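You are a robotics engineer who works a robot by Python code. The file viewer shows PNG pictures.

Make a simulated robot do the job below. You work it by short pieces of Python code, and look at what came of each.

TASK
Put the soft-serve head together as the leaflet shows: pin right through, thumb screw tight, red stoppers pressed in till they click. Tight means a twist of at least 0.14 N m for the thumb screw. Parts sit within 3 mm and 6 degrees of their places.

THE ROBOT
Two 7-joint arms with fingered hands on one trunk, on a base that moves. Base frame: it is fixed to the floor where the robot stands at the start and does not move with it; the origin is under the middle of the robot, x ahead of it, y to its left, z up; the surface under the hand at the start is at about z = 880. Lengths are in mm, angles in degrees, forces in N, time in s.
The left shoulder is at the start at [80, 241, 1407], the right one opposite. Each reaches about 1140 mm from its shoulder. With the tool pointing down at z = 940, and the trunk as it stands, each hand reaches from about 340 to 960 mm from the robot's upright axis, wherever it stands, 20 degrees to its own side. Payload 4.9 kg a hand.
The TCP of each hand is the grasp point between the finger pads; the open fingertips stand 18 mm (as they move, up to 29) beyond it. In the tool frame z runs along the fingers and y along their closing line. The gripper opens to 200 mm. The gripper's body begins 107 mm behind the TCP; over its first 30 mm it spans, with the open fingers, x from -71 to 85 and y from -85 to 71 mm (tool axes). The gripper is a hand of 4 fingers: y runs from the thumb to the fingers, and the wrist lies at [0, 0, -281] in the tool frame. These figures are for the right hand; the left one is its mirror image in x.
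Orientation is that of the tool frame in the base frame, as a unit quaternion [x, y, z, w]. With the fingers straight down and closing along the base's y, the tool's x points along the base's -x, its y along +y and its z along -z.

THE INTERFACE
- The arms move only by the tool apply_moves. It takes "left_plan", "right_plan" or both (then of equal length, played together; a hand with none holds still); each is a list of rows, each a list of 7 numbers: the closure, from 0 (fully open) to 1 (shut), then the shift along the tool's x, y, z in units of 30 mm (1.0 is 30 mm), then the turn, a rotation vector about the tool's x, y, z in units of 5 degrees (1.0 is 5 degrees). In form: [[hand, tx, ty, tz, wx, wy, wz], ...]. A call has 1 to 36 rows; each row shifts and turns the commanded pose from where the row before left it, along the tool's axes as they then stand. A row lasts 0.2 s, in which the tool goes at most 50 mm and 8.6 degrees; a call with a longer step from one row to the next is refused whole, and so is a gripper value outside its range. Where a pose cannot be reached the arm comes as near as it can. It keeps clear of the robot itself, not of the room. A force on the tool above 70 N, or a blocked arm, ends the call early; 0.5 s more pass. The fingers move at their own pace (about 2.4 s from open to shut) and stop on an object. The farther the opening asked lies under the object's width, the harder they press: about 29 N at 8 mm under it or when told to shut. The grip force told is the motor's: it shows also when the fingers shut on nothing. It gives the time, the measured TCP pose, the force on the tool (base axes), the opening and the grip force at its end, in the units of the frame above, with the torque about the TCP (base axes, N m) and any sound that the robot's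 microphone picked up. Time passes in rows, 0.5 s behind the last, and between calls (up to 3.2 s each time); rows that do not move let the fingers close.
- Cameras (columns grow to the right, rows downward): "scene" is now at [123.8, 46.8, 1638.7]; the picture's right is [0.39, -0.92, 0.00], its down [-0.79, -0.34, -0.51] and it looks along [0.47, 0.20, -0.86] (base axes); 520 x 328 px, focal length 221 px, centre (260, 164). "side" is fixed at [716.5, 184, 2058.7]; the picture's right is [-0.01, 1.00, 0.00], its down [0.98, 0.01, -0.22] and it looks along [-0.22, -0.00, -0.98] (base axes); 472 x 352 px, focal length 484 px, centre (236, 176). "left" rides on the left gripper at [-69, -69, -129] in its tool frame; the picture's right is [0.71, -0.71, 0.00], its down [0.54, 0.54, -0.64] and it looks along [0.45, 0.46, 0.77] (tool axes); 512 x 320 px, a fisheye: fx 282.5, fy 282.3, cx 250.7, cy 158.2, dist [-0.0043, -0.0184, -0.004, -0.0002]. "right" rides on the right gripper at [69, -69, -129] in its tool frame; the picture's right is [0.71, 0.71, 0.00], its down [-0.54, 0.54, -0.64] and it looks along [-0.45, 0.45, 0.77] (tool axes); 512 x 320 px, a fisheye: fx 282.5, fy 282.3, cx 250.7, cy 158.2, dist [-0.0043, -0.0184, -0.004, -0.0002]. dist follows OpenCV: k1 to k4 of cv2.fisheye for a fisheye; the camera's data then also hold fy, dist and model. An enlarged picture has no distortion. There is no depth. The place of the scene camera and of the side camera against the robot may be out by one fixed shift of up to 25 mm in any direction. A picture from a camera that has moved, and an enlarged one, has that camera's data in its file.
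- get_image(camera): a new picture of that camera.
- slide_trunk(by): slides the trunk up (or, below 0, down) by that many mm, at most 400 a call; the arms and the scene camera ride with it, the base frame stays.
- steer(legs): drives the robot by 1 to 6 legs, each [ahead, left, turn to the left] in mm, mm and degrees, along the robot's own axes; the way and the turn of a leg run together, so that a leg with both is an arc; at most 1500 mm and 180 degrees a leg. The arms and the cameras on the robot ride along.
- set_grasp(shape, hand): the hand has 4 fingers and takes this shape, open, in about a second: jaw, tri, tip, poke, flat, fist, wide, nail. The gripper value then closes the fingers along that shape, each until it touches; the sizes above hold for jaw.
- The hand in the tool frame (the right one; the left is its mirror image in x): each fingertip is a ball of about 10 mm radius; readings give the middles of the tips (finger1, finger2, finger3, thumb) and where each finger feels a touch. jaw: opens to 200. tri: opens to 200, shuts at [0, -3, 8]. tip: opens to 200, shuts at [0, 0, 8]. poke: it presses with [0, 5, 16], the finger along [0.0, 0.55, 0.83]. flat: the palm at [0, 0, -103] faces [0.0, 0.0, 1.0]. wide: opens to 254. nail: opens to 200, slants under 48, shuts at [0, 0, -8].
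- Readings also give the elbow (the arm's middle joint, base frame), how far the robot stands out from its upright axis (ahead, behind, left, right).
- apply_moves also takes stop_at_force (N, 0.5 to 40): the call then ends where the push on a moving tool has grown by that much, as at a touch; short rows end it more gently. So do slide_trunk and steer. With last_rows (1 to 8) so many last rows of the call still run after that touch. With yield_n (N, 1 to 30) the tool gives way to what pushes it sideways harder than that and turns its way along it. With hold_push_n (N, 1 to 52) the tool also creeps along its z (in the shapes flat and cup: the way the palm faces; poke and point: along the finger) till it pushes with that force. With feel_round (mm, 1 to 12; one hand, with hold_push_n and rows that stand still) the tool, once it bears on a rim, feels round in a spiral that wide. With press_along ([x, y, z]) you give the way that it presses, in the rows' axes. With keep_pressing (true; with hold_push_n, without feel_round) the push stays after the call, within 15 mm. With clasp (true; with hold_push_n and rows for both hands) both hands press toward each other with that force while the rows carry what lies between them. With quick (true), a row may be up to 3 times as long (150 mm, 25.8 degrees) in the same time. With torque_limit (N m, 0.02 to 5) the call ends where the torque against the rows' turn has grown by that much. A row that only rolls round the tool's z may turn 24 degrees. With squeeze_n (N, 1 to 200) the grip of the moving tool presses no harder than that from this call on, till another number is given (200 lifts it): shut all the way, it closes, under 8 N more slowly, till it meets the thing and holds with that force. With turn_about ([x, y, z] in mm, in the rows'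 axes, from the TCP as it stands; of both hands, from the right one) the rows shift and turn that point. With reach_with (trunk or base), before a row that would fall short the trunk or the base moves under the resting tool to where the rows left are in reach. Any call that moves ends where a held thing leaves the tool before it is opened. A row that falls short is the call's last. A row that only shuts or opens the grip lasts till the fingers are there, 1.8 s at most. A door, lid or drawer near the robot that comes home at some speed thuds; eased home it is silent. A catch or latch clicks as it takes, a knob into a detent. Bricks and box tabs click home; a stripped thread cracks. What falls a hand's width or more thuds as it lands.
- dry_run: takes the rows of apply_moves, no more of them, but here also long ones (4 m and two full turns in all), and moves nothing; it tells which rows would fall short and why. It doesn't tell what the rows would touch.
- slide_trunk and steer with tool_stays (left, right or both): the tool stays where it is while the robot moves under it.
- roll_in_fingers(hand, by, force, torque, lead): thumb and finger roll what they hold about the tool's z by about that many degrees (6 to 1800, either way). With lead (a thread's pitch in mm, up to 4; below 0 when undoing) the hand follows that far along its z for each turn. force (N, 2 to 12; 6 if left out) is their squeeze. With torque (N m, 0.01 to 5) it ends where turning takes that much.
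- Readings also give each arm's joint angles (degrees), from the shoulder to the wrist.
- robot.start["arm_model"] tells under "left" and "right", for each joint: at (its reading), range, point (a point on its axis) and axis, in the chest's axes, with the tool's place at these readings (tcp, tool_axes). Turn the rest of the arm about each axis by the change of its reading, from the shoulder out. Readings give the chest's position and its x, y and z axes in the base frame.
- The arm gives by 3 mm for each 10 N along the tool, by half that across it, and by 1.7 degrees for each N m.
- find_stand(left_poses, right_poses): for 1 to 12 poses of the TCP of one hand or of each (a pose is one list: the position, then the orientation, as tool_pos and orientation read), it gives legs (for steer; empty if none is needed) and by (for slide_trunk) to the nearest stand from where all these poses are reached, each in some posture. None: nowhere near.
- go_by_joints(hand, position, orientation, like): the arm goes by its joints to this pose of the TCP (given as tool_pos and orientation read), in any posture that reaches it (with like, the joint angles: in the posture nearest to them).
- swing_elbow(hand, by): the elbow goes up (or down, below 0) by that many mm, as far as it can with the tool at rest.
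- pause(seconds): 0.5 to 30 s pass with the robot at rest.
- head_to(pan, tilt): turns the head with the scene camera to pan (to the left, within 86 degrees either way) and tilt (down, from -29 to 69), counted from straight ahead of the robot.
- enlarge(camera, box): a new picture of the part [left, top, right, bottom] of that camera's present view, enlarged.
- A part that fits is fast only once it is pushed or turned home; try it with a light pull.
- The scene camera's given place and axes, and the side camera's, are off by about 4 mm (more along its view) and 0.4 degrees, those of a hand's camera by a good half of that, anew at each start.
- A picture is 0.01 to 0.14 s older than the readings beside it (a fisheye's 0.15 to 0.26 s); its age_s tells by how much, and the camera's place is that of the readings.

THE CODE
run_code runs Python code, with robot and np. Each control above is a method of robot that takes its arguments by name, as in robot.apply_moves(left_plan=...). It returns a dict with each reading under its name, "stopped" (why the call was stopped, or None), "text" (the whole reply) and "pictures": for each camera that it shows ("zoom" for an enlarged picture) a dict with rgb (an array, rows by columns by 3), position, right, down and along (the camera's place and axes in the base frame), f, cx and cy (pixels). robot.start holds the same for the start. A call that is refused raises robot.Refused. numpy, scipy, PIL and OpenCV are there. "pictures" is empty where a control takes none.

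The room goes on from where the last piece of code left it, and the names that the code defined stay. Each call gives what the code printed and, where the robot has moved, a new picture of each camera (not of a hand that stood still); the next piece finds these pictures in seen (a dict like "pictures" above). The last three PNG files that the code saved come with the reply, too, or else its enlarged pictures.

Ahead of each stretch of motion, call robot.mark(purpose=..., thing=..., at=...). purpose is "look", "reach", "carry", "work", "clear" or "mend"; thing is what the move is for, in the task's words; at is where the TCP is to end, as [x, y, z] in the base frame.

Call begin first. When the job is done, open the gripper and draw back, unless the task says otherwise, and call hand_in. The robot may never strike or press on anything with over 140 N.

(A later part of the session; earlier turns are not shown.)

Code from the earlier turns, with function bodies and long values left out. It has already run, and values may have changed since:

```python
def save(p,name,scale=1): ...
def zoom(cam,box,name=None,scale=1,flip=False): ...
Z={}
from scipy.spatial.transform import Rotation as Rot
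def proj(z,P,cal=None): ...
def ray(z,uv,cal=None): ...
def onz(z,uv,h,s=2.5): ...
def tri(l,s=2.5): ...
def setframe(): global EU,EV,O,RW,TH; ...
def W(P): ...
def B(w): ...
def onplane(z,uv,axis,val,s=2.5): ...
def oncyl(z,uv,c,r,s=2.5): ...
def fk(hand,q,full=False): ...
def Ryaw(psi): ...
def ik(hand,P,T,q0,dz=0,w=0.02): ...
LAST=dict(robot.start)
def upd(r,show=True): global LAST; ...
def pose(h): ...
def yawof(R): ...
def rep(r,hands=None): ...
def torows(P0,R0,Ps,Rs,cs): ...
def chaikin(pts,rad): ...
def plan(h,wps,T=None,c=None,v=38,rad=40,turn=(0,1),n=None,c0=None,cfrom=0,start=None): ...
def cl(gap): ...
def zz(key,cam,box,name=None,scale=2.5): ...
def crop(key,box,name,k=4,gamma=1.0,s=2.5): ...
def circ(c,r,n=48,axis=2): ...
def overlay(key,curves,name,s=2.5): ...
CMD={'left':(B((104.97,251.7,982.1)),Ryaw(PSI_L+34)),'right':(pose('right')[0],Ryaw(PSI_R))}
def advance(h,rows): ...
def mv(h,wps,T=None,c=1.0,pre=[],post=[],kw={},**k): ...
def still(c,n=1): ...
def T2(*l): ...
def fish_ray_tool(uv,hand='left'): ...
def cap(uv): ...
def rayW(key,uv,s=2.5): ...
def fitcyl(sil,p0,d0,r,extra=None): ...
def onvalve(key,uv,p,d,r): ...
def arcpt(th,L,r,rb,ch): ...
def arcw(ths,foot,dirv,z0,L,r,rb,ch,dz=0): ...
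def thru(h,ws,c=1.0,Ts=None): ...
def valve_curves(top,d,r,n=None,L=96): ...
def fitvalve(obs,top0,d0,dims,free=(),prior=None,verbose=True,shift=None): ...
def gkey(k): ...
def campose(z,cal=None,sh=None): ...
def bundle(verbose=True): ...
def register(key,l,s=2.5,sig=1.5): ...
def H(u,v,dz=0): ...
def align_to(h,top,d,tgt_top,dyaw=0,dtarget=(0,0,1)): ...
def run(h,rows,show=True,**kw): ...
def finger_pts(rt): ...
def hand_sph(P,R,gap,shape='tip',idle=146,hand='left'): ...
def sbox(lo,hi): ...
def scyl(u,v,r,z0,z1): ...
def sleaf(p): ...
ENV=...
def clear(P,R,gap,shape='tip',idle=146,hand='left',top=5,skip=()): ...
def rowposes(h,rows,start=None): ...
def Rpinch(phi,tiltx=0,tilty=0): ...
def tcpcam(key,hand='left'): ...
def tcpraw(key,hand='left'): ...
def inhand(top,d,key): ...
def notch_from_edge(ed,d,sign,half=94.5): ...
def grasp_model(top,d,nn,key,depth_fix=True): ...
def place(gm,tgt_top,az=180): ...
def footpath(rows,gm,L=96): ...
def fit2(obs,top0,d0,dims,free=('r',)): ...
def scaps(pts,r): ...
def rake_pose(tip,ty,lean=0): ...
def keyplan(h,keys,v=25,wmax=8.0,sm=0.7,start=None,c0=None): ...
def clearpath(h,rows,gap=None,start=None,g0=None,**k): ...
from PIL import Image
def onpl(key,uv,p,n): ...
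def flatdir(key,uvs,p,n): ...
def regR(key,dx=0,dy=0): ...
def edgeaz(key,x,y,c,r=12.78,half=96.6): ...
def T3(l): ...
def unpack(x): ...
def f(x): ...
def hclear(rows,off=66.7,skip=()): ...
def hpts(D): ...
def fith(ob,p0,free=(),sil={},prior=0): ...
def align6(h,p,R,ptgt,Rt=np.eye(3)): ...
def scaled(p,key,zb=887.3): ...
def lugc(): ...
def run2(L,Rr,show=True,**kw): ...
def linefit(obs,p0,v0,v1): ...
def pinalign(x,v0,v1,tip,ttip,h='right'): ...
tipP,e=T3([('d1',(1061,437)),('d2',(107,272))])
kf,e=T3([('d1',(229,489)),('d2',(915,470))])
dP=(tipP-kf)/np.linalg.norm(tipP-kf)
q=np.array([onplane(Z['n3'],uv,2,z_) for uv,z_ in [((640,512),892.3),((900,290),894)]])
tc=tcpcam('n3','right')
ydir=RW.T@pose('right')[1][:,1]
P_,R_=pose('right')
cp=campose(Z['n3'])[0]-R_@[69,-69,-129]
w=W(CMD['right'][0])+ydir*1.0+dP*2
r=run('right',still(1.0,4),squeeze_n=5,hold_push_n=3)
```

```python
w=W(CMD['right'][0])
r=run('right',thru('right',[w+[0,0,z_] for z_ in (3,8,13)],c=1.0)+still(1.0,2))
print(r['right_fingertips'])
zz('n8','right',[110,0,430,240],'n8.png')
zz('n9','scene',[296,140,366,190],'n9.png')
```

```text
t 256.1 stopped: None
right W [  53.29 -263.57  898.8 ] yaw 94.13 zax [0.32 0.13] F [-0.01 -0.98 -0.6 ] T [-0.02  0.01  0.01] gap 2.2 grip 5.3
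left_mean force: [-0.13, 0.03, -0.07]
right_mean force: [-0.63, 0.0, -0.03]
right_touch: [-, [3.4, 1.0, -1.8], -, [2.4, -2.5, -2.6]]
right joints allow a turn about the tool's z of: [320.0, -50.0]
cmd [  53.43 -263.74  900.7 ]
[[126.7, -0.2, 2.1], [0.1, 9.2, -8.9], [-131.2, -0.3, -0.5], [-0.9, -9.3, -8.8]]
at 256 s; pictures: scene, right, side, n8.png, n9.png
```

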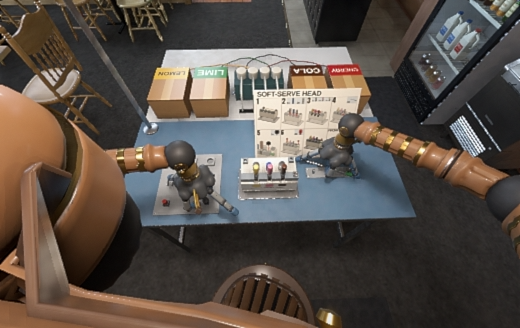

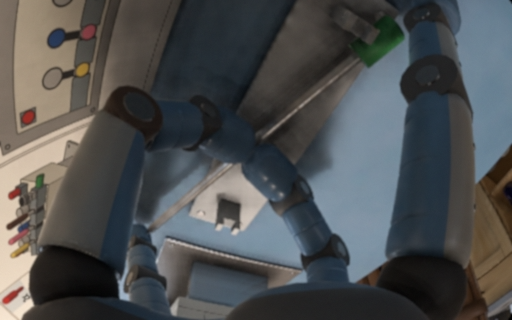

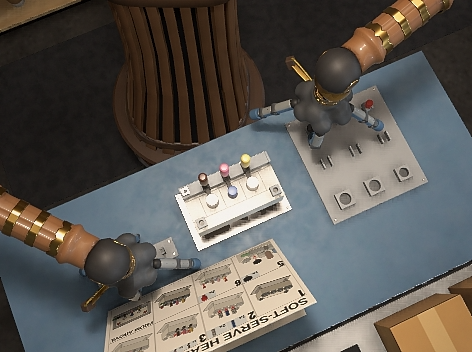

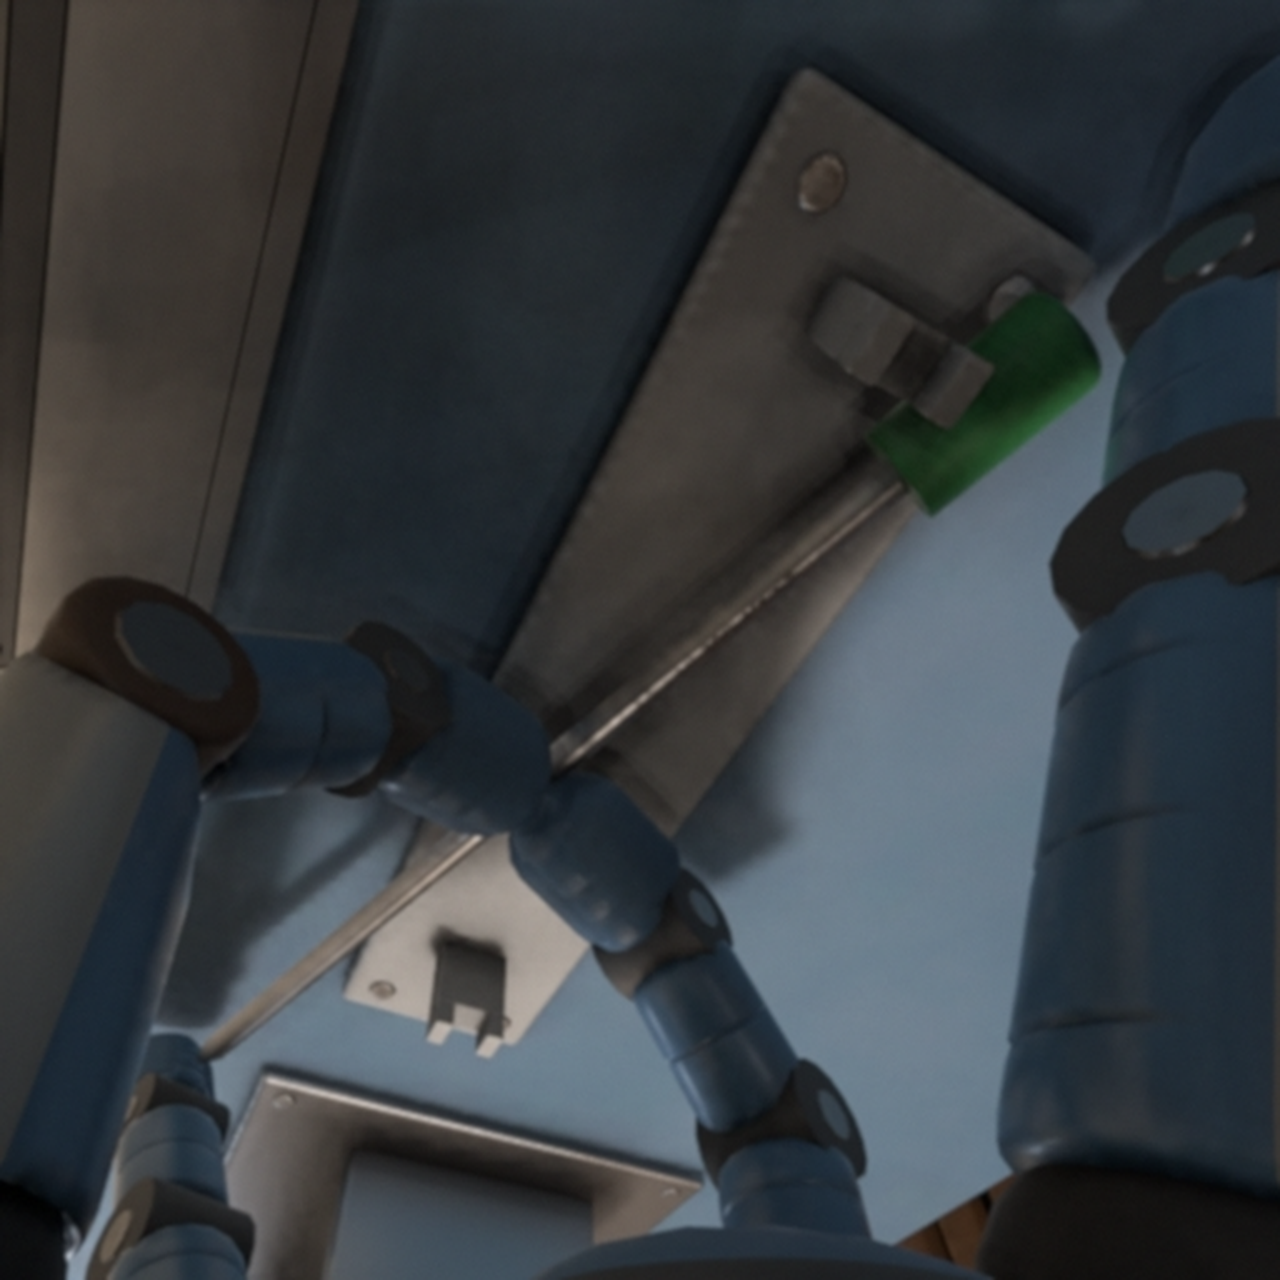

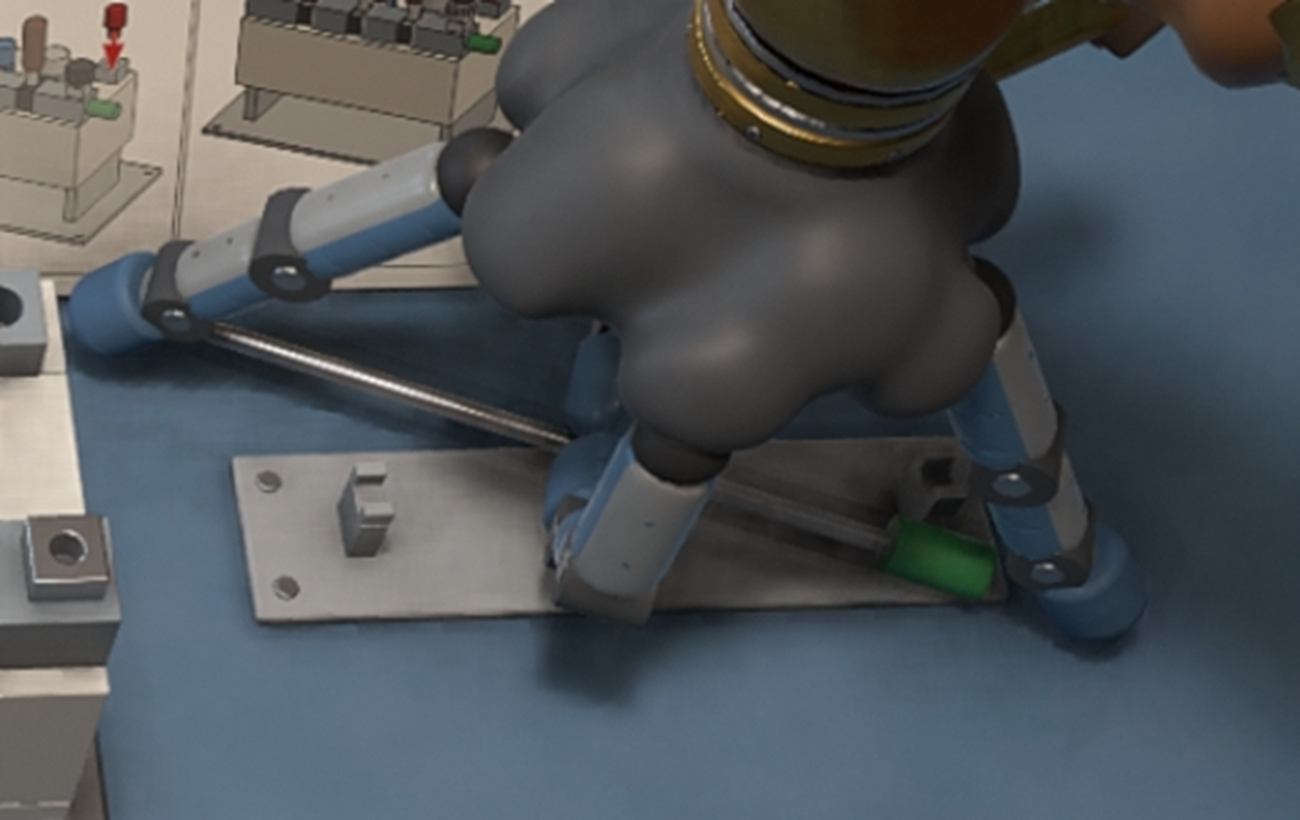

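```python
register('n8',[((65.1,-171.2,886.5),(346,994)),((34.4,-200.2,911.5),(488,1049)),((46.8,-200.3,911.5),(438,1034)),((56.5,-179.2,888),(382,989)),((64.6,-369,886.8),(803,70)),((56.5,-361,888),(821,182)),((34.4,-350.2,911.8),(955,388))],sig=3)
x=linefit({'n8':[(207,1055),(380,912),(600,735),(890,492)],'n9':[(215,328),(400,388),(560,442),(880,544)]},(50,900),-337,-200)
print('stand',[onplane(Z['n8'],uv,2,888) for uv in [(350,1155),(592,1200)]],'base',[onplane(Z['n8'],uv,2,888) for uv in [(267,1075),(700,1185)]])
print('knob',[onplane(Z['n8'],uv,2,895.5) for uv in [(900,475),(1068,335)]],[onplane(Z['n9'],uv,2,895.5) for uv in [(893,545),(990,578)]])
print('k11',[onplane(Z['k11'],uv,1,-105) for uv in [(424,920),(418,1032)]],onplane(Z['k11'],(548,474),2,888))
```

```text
n8 shift [-1.61  1.38 -1.78] maxres 1.56
line: at v=-337 u 26.08 z 897.26; at v=-200 u 78.48 z 907.43; yaw -20.93 pitch 4.25 rms 0.22
stand [array([ 39.5 , -95.62, 888.  ]), array([ -43.02, -102.57,  888.  ])] base [array([  73.8 , -128.55,  888.  ]), array([ -70.12, -127.41,  888.  ])]
knob [array([  26.55, -336.98,  895.5 ]), array([  18.5, -360.9,  895.5])] [array([  27.67, -339.19,  895.5 ]), array([  17.08, -362.36,  895.5 ])]
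k11 [array([  50.15, -105.  ,  933.59]), array([  50.22, -105.  ,  942.98])] [ 40.47 -97.72 888.  ]
at 256 s; pictures: none, as the robot has not moved
```

```python
def about(h,K,rv,shift=(0,0,0),start=None):
    P0,R0=start or CMD[h];Rc=RW@Rot.from_rotvec(np.radians(rv)).as_matrix()@RW.T
    return B(np.array(K)+shift)+Rc@(P0-B(K)),Rc@R0
K=np.array([22.2,-349,896.3]);az=np.radians(69.1);ax=np.array([np.sin(az),-np.cos(az),0])
poses=[about('right',K,ax*4*f_,(0,0,1.5*f_)) for f_ in (0.25,0.6,0.9,1.0)]
st=poses[-1]
poses+=[about('right',K,[0,0,13.9*f_],(0,-2.5*f_,0),start=st) for f_ in (0.06,0.2,0.4,0.6,0.8,0.94,1.0)]
rows=torows(*CMD['right'],[p_ for p_,_ in poses],[R_ for _,R_ in poses],[1.0]*len(poses))
print([W(p_) for p_,_ in poses][::2])
robot.mark(purpose='mend',thing='pin (rest its shaft in the far cradle)',at=[float(x) for x in poses[-1][0]])
r=run('right',rows+still(1.0,1),stop_at_force=5)
print(r['right_fingertips'])
zz('m1','right',[110,0,430,260],'m1.png')
zz('m2','scene',[296,140,366,190],'m2.png')
zz('m3','right',[150,180,230,250],'m3.png')
```

```text
[array([  53.4 , -263.83,  902.66]), array([  53.27, -264.17,  907.74]), array([  52.  , -263.94,  908.52]), array([  44.88, -262.63,  908.52]), array([  36.31, -261.84,  908.52]), array([  31.97, -261.76,  908.52])]
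t 258.8 stopped: None
right W [  31.79 -260.58  907.4 ] yaw 107.75 zax [0.47 4.08] F [ 0.39 -0.84 -0.9 ] T [0.05 0.01 0.02] gap 2.2 grip 5.1
right_touch: [-, [2.9, 2.8, -1.9], -, [3.2, -3.2, -2.2]]
right joints allow a turn about the tool's z of: [340.0, -40.0]
cmd [  31.97 -261.76  908.52]
[[126.7, -0.2, 2.1], [0.1, 9.2, -8.9], [-131.2, -0.3, -0.5], [-0.9, -9.3, -8.8]]
at 259 s; pictures: scene, right, side, m1.png, m2.png, m3.png
```

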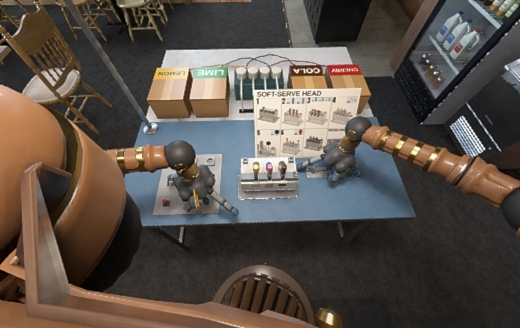

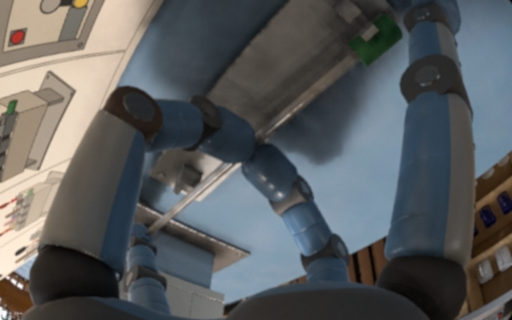

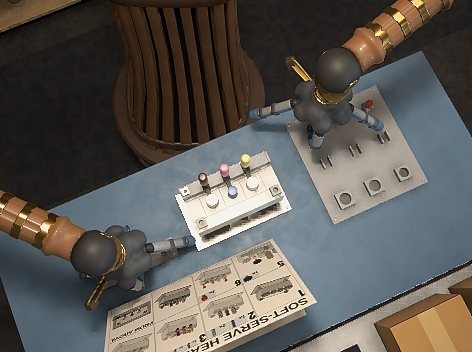

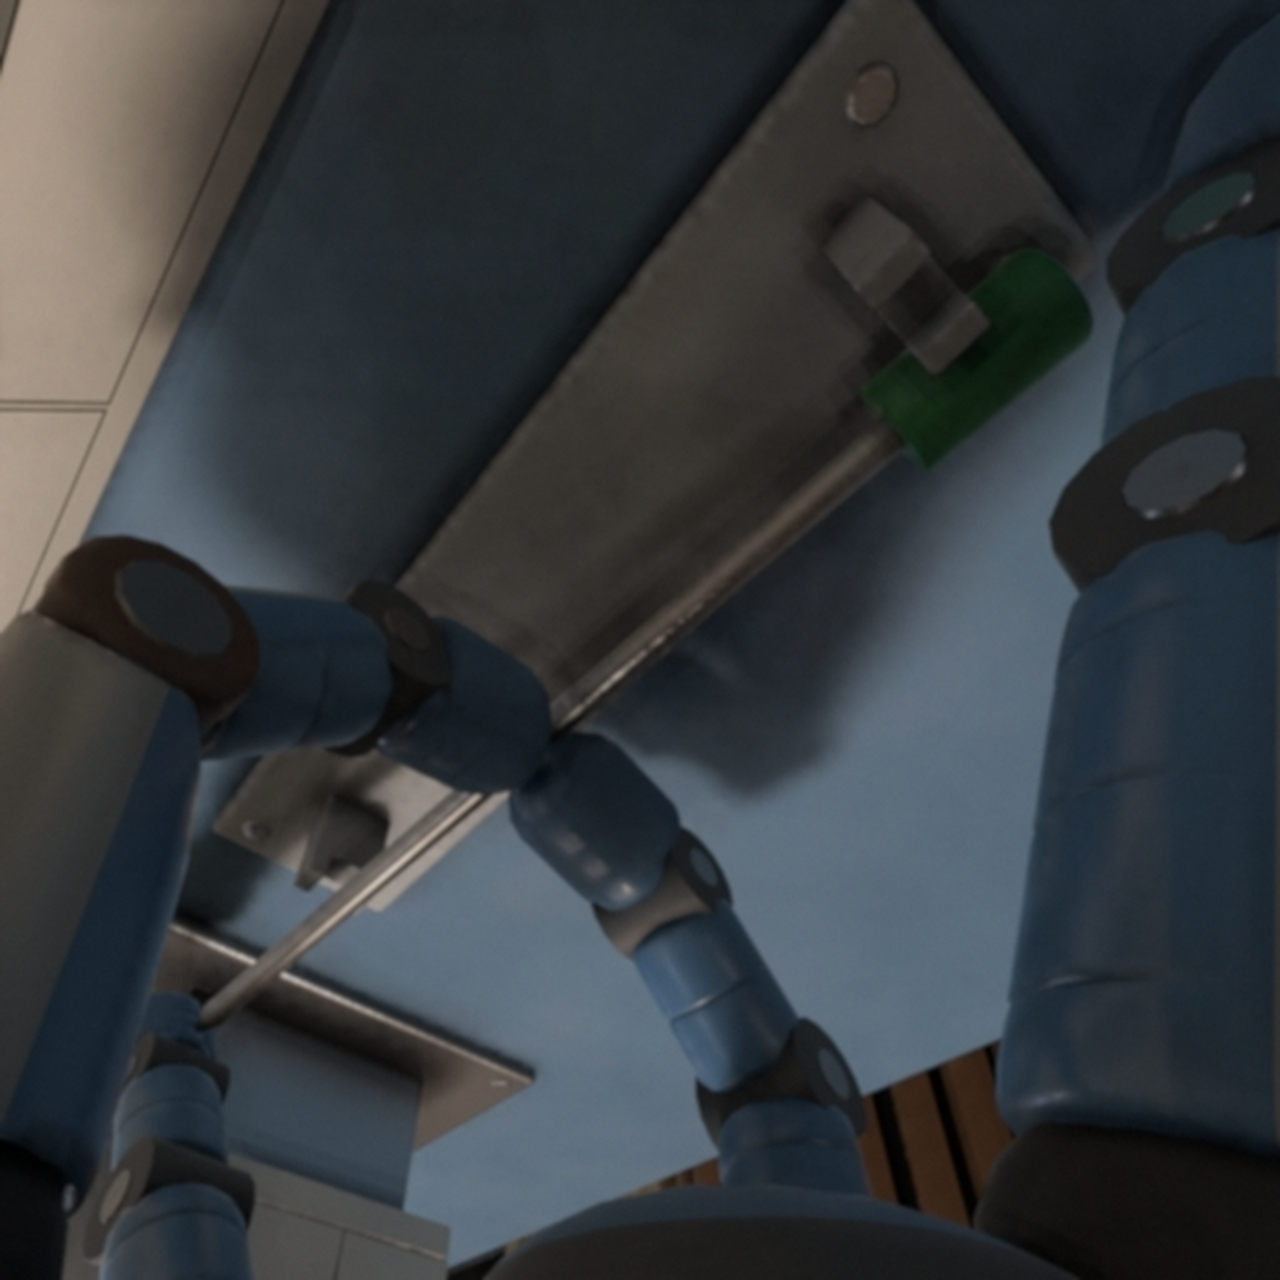

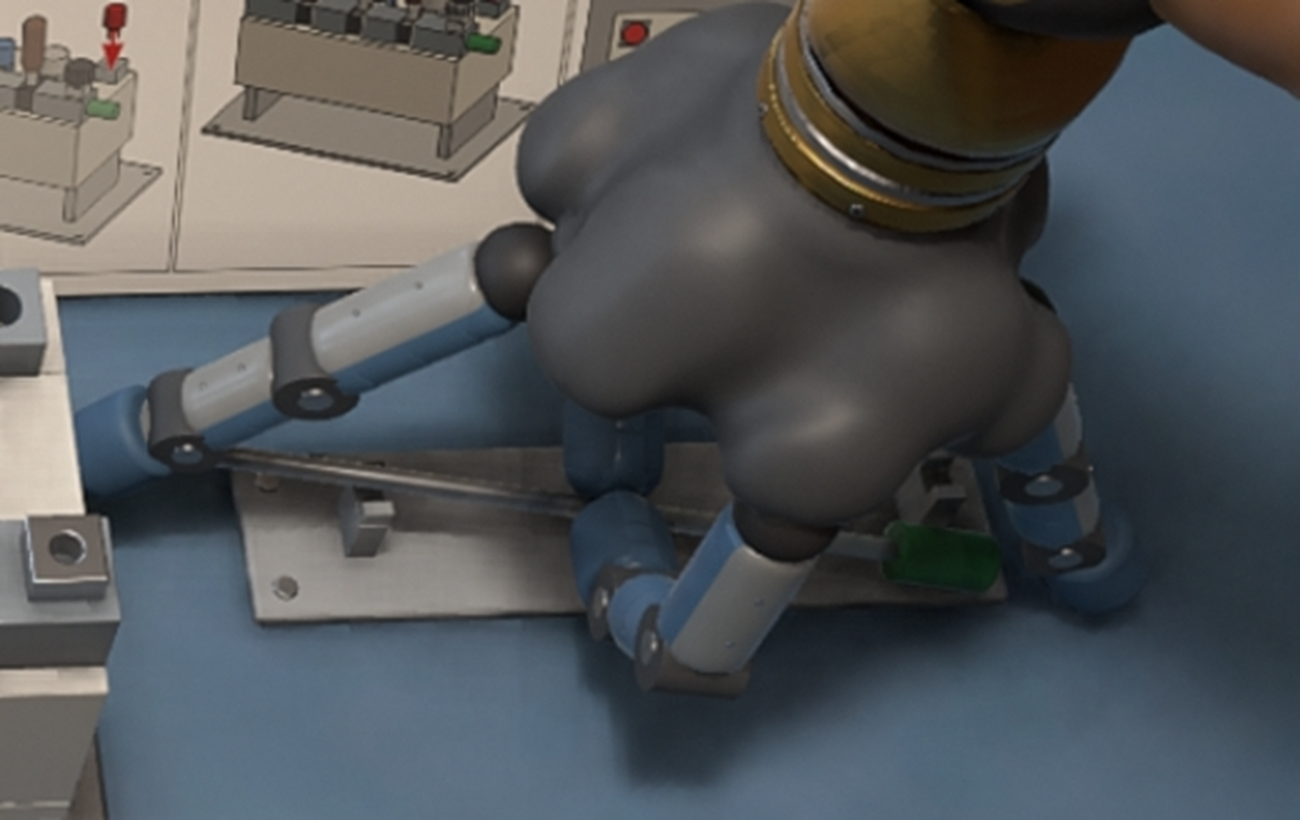

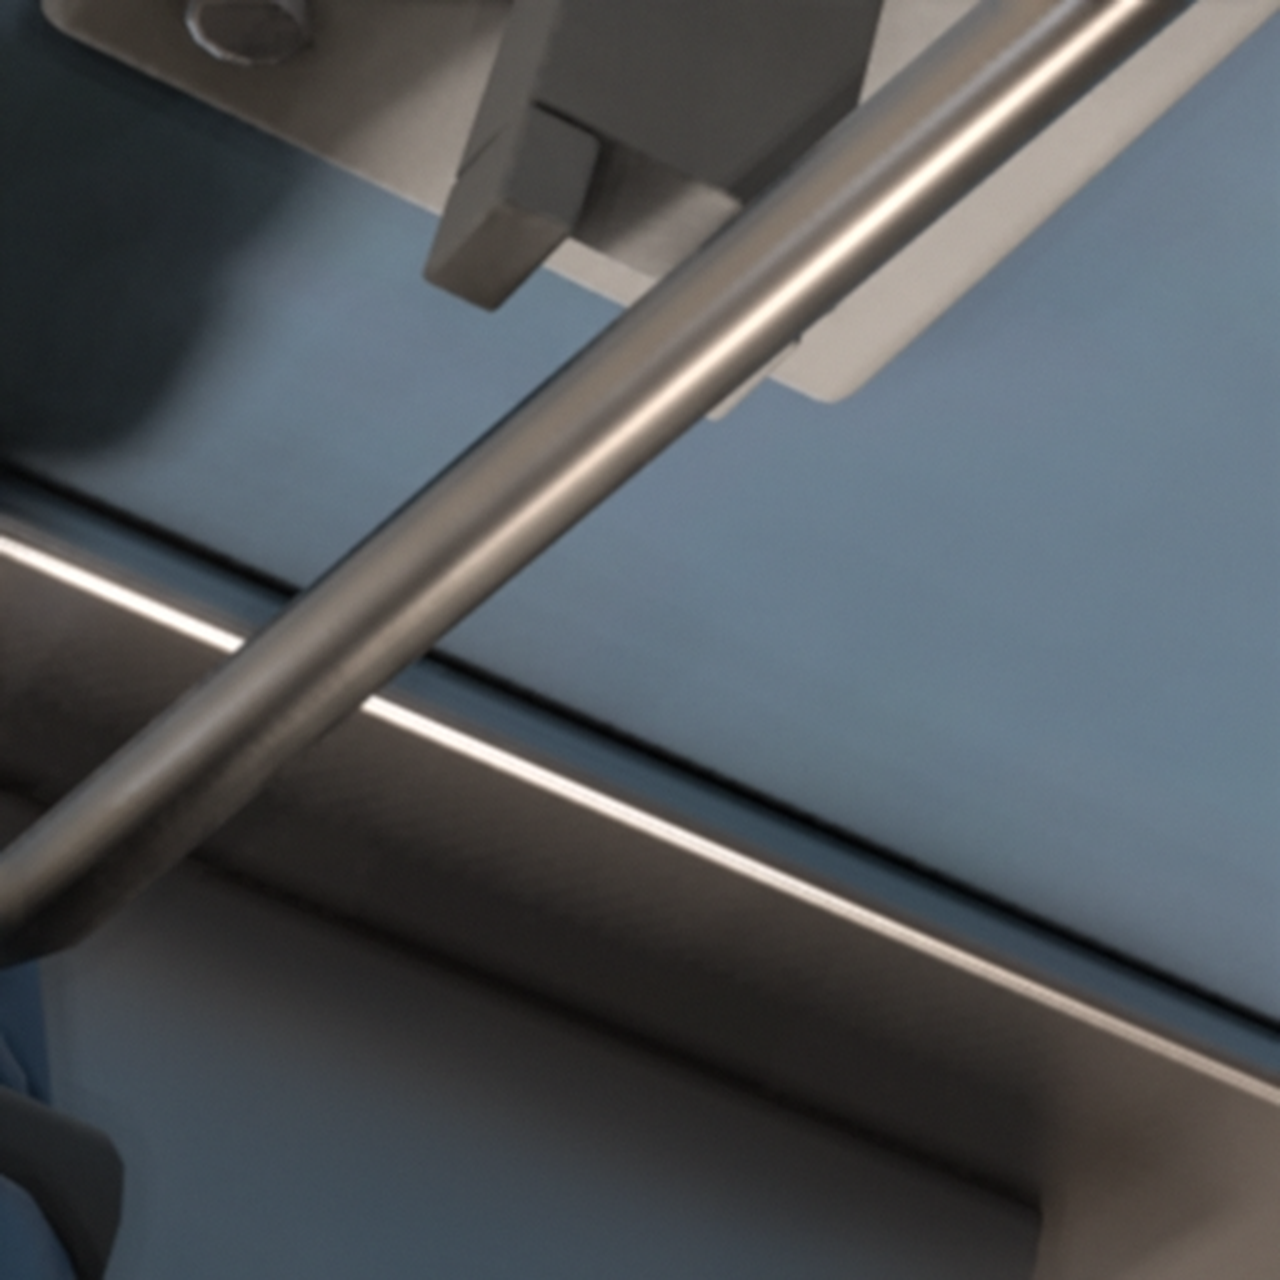

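```python
register('m3',[((48.8,-196.3,911.5),(423,273)),((44.8,-196.3,911.5),(492,310)),((48.8,-204.1,911.5),(502,205)),((44.8,-204.1,911.5),(572,233)),((32.4,-196.3,911.5),(715,420)),((16.5,-170.9,886.5),(832,404)),((56.5,-179.2,888),(246,22))],sig=3)
register('m2',[((34.4,-200.2,911.6),(375,512)),((24.2,-179.1,888),(285,588)),((34.4,-350.1,911.8),(949,492))],sig=3)
x=linefit({'m3':[(1090,0),(660,357),(300,672)],'m2':[(240,463),(420,486),(560,507),(860,546)]},(35,910),-337,-200.2)
crop('m2',[220,420,480,600],'c.png',k=5,gamma=0.7)
```

```text
m3 shift [ 0.11 -0.89  0.55] maxres 0.52
m2 shift [ 0.44 -0.39 -0.39] maxres 0.82
line: at v=-337 u 24.72 z 898.62; at v=-200 u 39.69 z 916.81; yaw -6.25 pitch 7.58 rms 0.18
at 259 s; pictures: c.png
```

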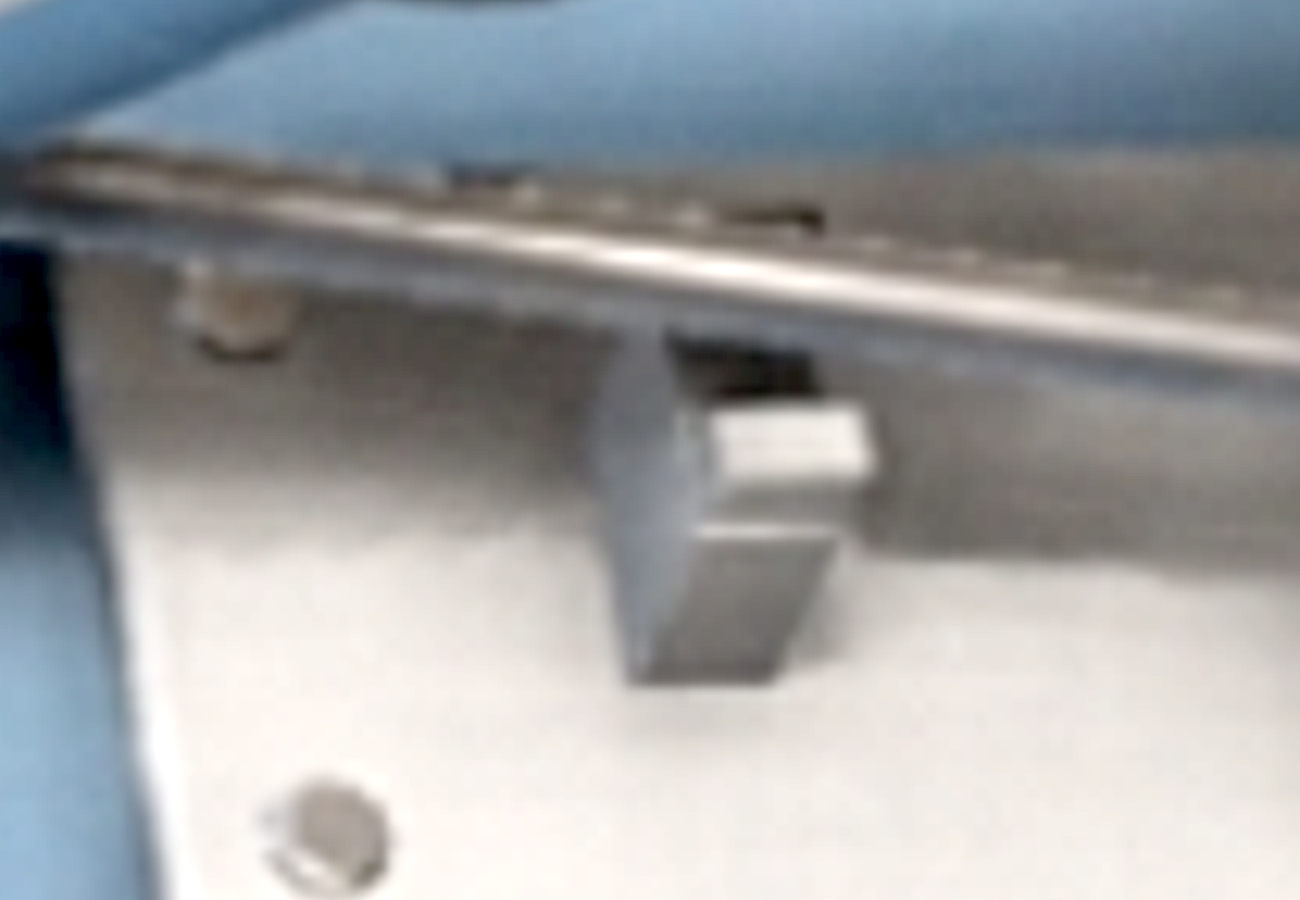

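```python
K=np.array([23,-351.5,896.3]);az=np.radians(83.5);ax=np.array([np.sin(az),-np.cos(az),0])
st=about('right',K,[0,0,-0.45])
poses=[about('right',K,ax*(-3.7)*f_,start=st) for f_ in (0.05,0.3,0.55,0.8,1.0)]
rows=torows(*CMD['right'],[p_ for p_,_ in poses],[R_ for _,R_ in poses],[1.0]*len(poses))
r=run('right',rows+still(1.0,1),stop_at_force=3)
zz('m4','right',[150,160,240,240],'m4.png')
zz('m5','scene',[296,140,366,190],'m5.png')
```

```text
t 260.6 stopped: stopped in row 6 (right hand): the force on the tool changed by as much as was asked; the commanded pose now lies on the row's line, as far along as the tool got
right W [  32.49 -260.02  900.4 ] yaw 107.82 zax [0.43 0.64] F [-0.19  0.31 -0.1 ] T [-0.02 -0.01  0.02] gap 1.7 grip 5.2
right_touch: [-, [1.4, 2.0, -3.0], -, [3.6, -3.5, -1.4]]
right joints allow a turn about the tool's z of: [340.0, -40.0]
stopped in row 6 (right hand): the force on the tool changed by as much as was asked; the commanded pose now lies on the row's line, as far along as the tool got
cmd [  32.74 -261.24  902.68]
at 261 s; pictures: scene, right, side, m4.png, m5.png
```

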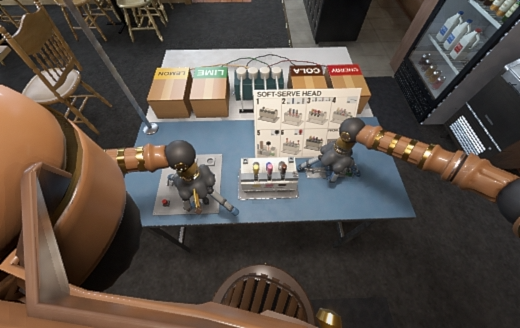

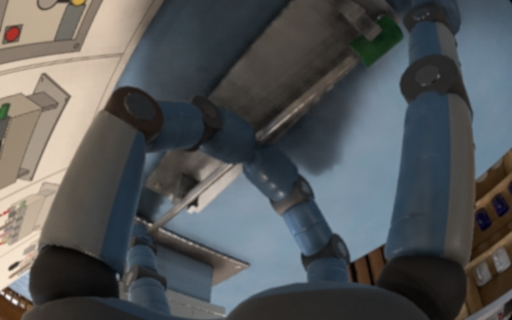

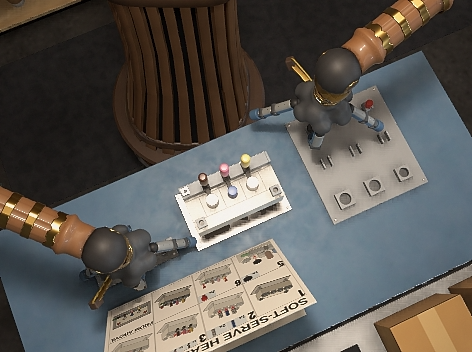

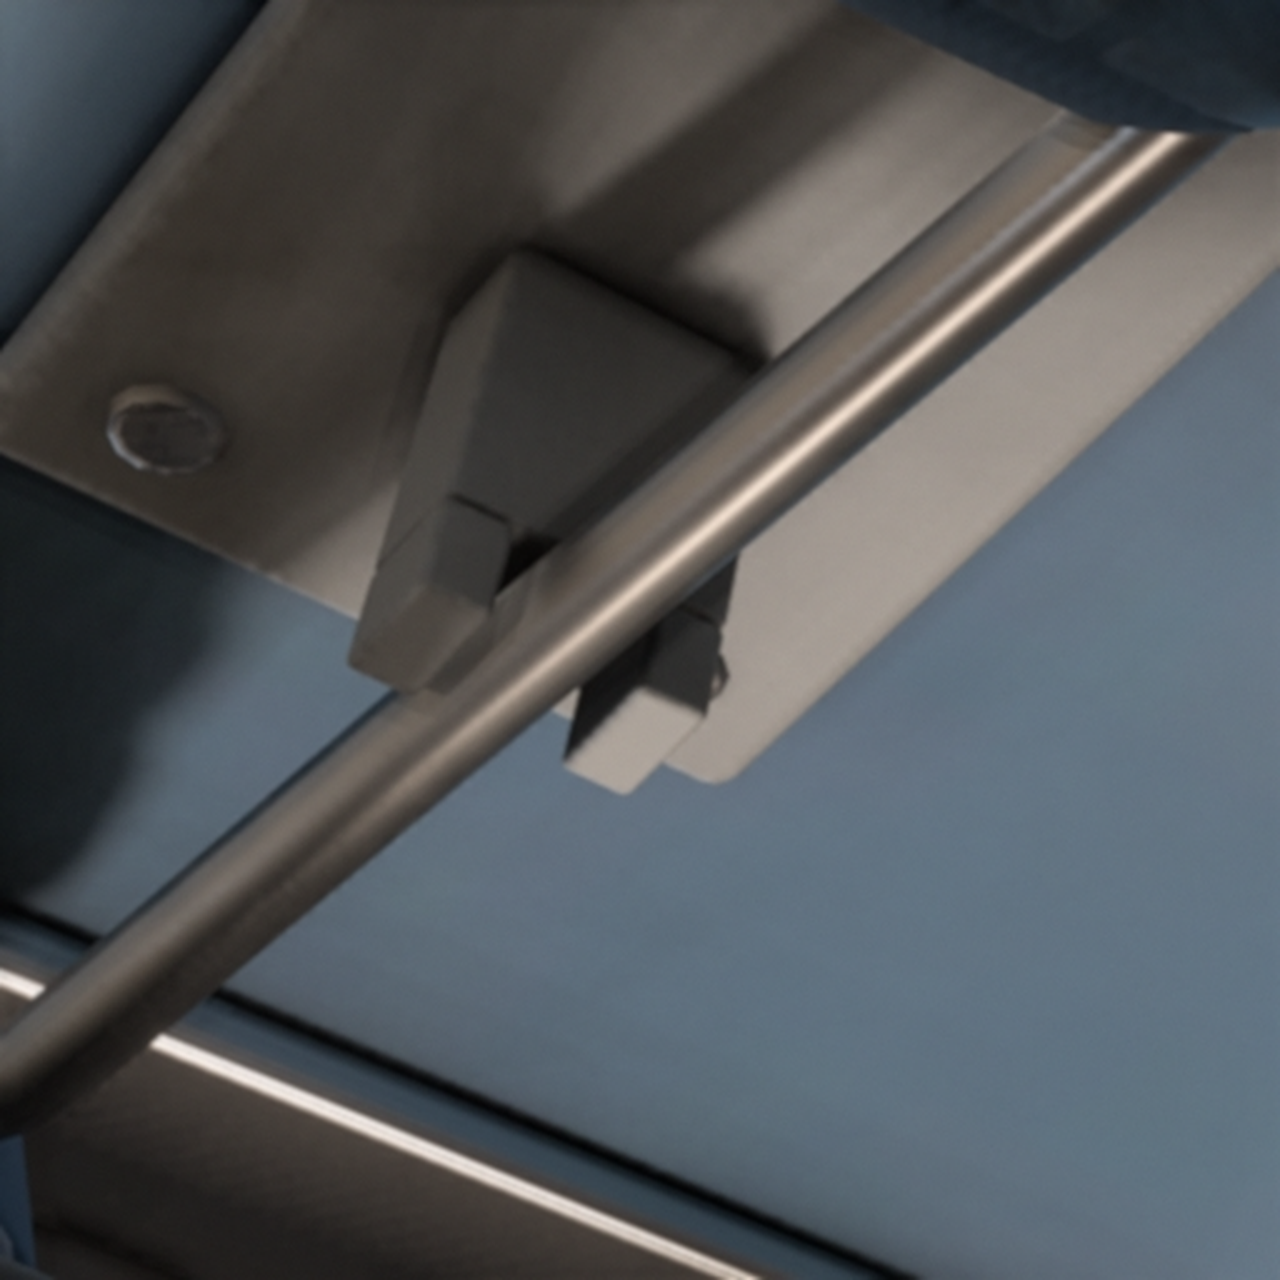

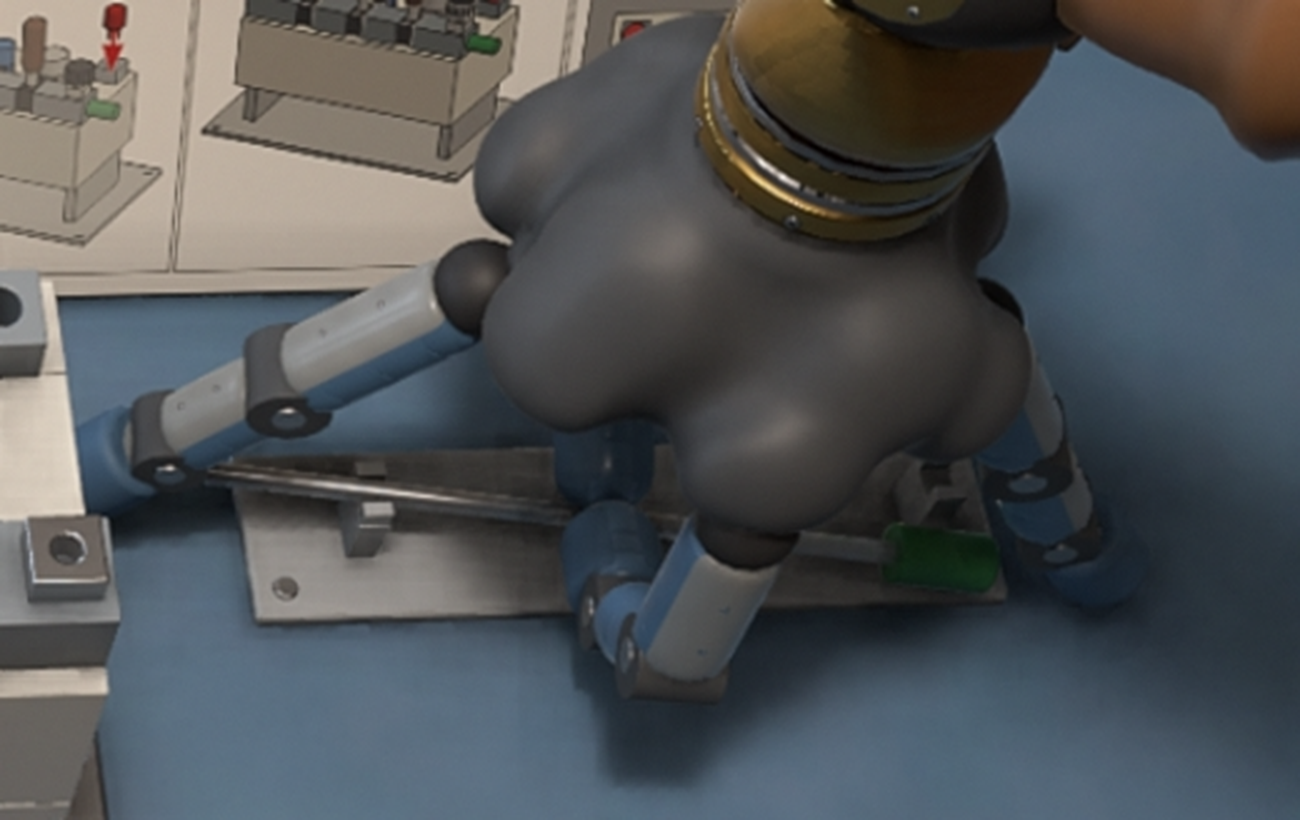

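```python
w=W(CMD['right'][0]);R0=CMD['right'][1]
Rj=Ryaw(TH+38.5)@Rot.from_rotvec(np.radians(5)*np.array([1,1,0])/np.sqrt(2)).as_matrix()
print('z axis in W',RW.T@Rj[:,2],'fwd',RW.T@Rj@np.array([-1,1,0])/np.sqrt(2))
ENV['stand']=sbox((-45,-99,880),(42,99,940))
keys=[(w+[-1.5,-14,14],R0,cl(26),10),((28,-286,950),Ryaw(TH+65),cl(26),16),((28,-288,952),Ryaw(TH+38.5),cl(26),16)]
rows=thru('right',[w+[0,-1,-1]],c=cl(26))+still(cl(26),1)
rows+=keyplan('right',keys,sm=0.6,start=rowposes('right',rows)[-1])
print(len(rows),clearpath('right',rows,gap=26,skip=('table','pinplate')))
print(clear(B((28,-288,952)),Ryaw(TH+38.5),200,shape='jaw',hand='right'))
robot.mark(purpose='mend',thing='pin (regrip on the shaft)',at=[float(x) for x in B((31,-286,910))])
r=run('right',rows)
zz('m6','side',[85,225,200,305],'m6.png')
zz('m7','scene',[296,140,366,190],'m7.png')
```

```text
z axis in W [-0.01 -0.09 -1.  ] fwd [ 0.11  0.99 -0.09]
12 [(1.4, 'head', 3, 0), (7.8, 'leaf', 3, 11), (9.2, 'stand', 3, 0), (15.9, 'headbase', 3, 0), (30.0, 'cradle1', 2, 0), (47.4, 'cradle2', 3, 0)]
[(22.1, 'leaf', 3), (49.0, 'cradle1', 1), (50.0, 'table', 0), (53.3, 'pinplate', 1), (62.6, 'cradle2', 3)]
t 263.3 stopped: None
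right W [  29.16 -286.86  948.8 ] yaw 62.93 zax [0.41 0.4 ] F [ 1.32  0.5  -0.5 ] T [ 0.01  0.04 -0.02] gap 25.4 grip 0.2
right joints allow a turn about the tool's z of: [300.0, -90.0]
cmd [  28. -288.  952.]
at 263 s; pictures: scene, right, side, m6.png, m7.png
```

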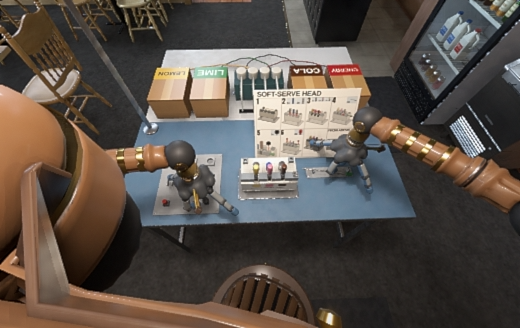

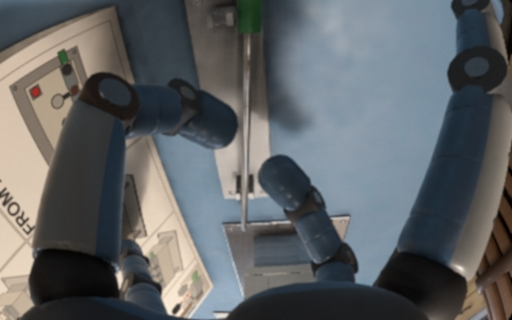

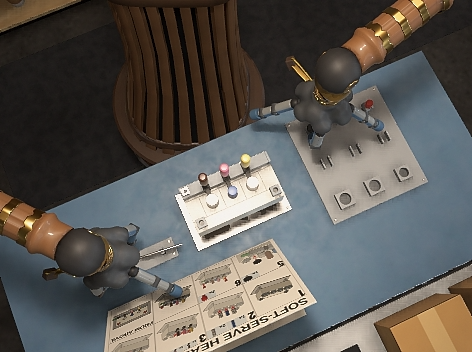

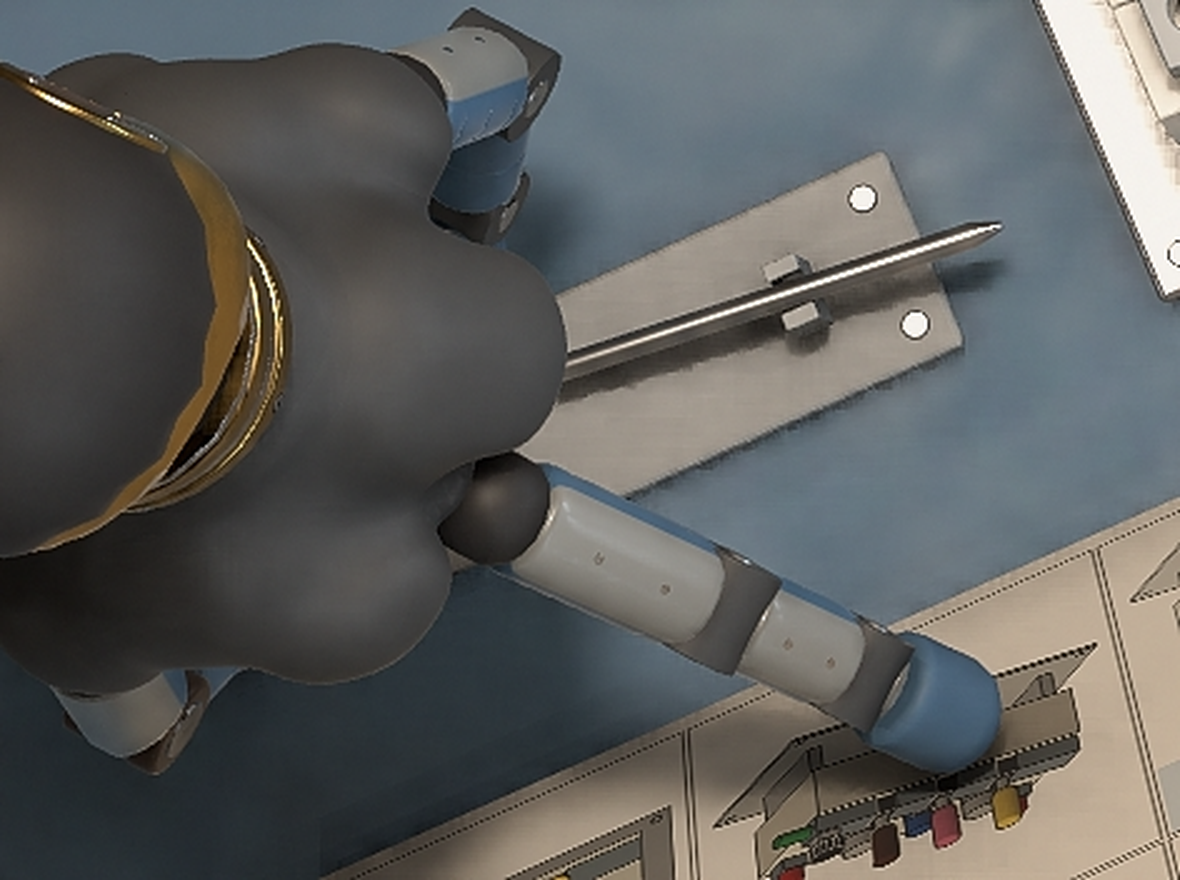

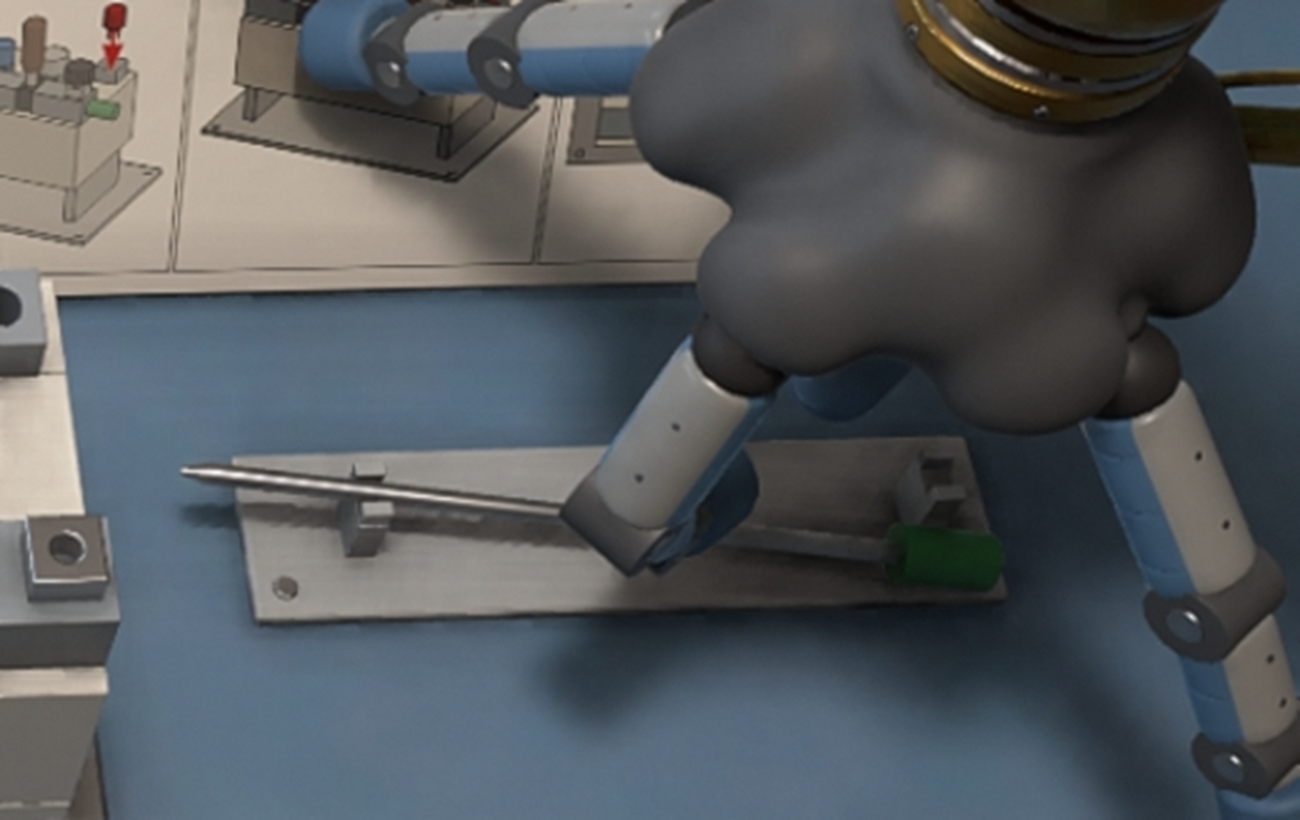

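```python
import inspect
print(list(ENV.keys()))
for k in ['m6','m7']:
    print(k,Z[k]['cam'],Z[k]['rgb'].shape,Z[k]['f'],W(Z[k]['position']))
    im=Image.fromarray(Z[k]['rgb']);im=im.resize((int(im.width*2.5),int(im.height*2.5)),Image.LANCZOS);im.save(k+'.png')
r=robot.get_image(camera='right')
im=Image.fromarray(r['pictures']['right']['rgb']).resize((1024,640),Image.LANCZOS);im.save('r0.png')
print({k:v for k,v in LAST.items() if k.startswith('right')})
```

```text
['table', 'plate', 'skR', 'skM', 'skB', 'red1', 'red2', 'screw', 'head', 'lugs', 'boss', 'stL', 'stR', 'blue', 'leaf', 'counter', 'lime', 'lemon', 'pole', 'polebase', 'vR', 'teal', 'blackplate', 'tubes', 'bracket', 'tubes2', 'vL', 'hBrown', 'hPink', 'hYellow', 'pinplate', 'cradle1', 'cradle2', 'headbase', 'stand']
m6 side (352, 472, 3) 1984.7 [ 179.04  -83.61 2058.7 ]
m7 scene (328, 520, 3) 1451.7 [-418.49   37.15 1737.4 ]
{'right_tool_pos': [664.4, -63.1, 948.8], 'right_orientation': [-0.522, 0.853, 0.003, 0.004], 'right_force': [1.0, 1.0, -0.5], 'right_torque': [-0.01, 0.04, -0.02], 'right_finger_gap': 25.4, 'right_grip_force': 0.2, 'right_shape': 'nail', 'right_fingertips': [[145.0, -0.4, -13.0], [0.2, 22.9, -8.1], [-144.9, 0.0, -11.2], [-0.6, -22.8, -7.8]], 'right_joint angles': [32.8, 65.1, -100.4, 92.7, 64.1, -80.6, -88.8], 'right_elbow': [440.2, -424.6, 1310.8], "right joints allow a turn about the tool's z of": [300.0, -90.0], 'right_mean force': [-0.63, 0.0, -0.03], 'right_touch': [None, [1.4, 2.0, -3.0], None, [3.6, -3.5, -1.4]]}
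at 263 s; pictures: m6.png, m7.png, r0.png
```

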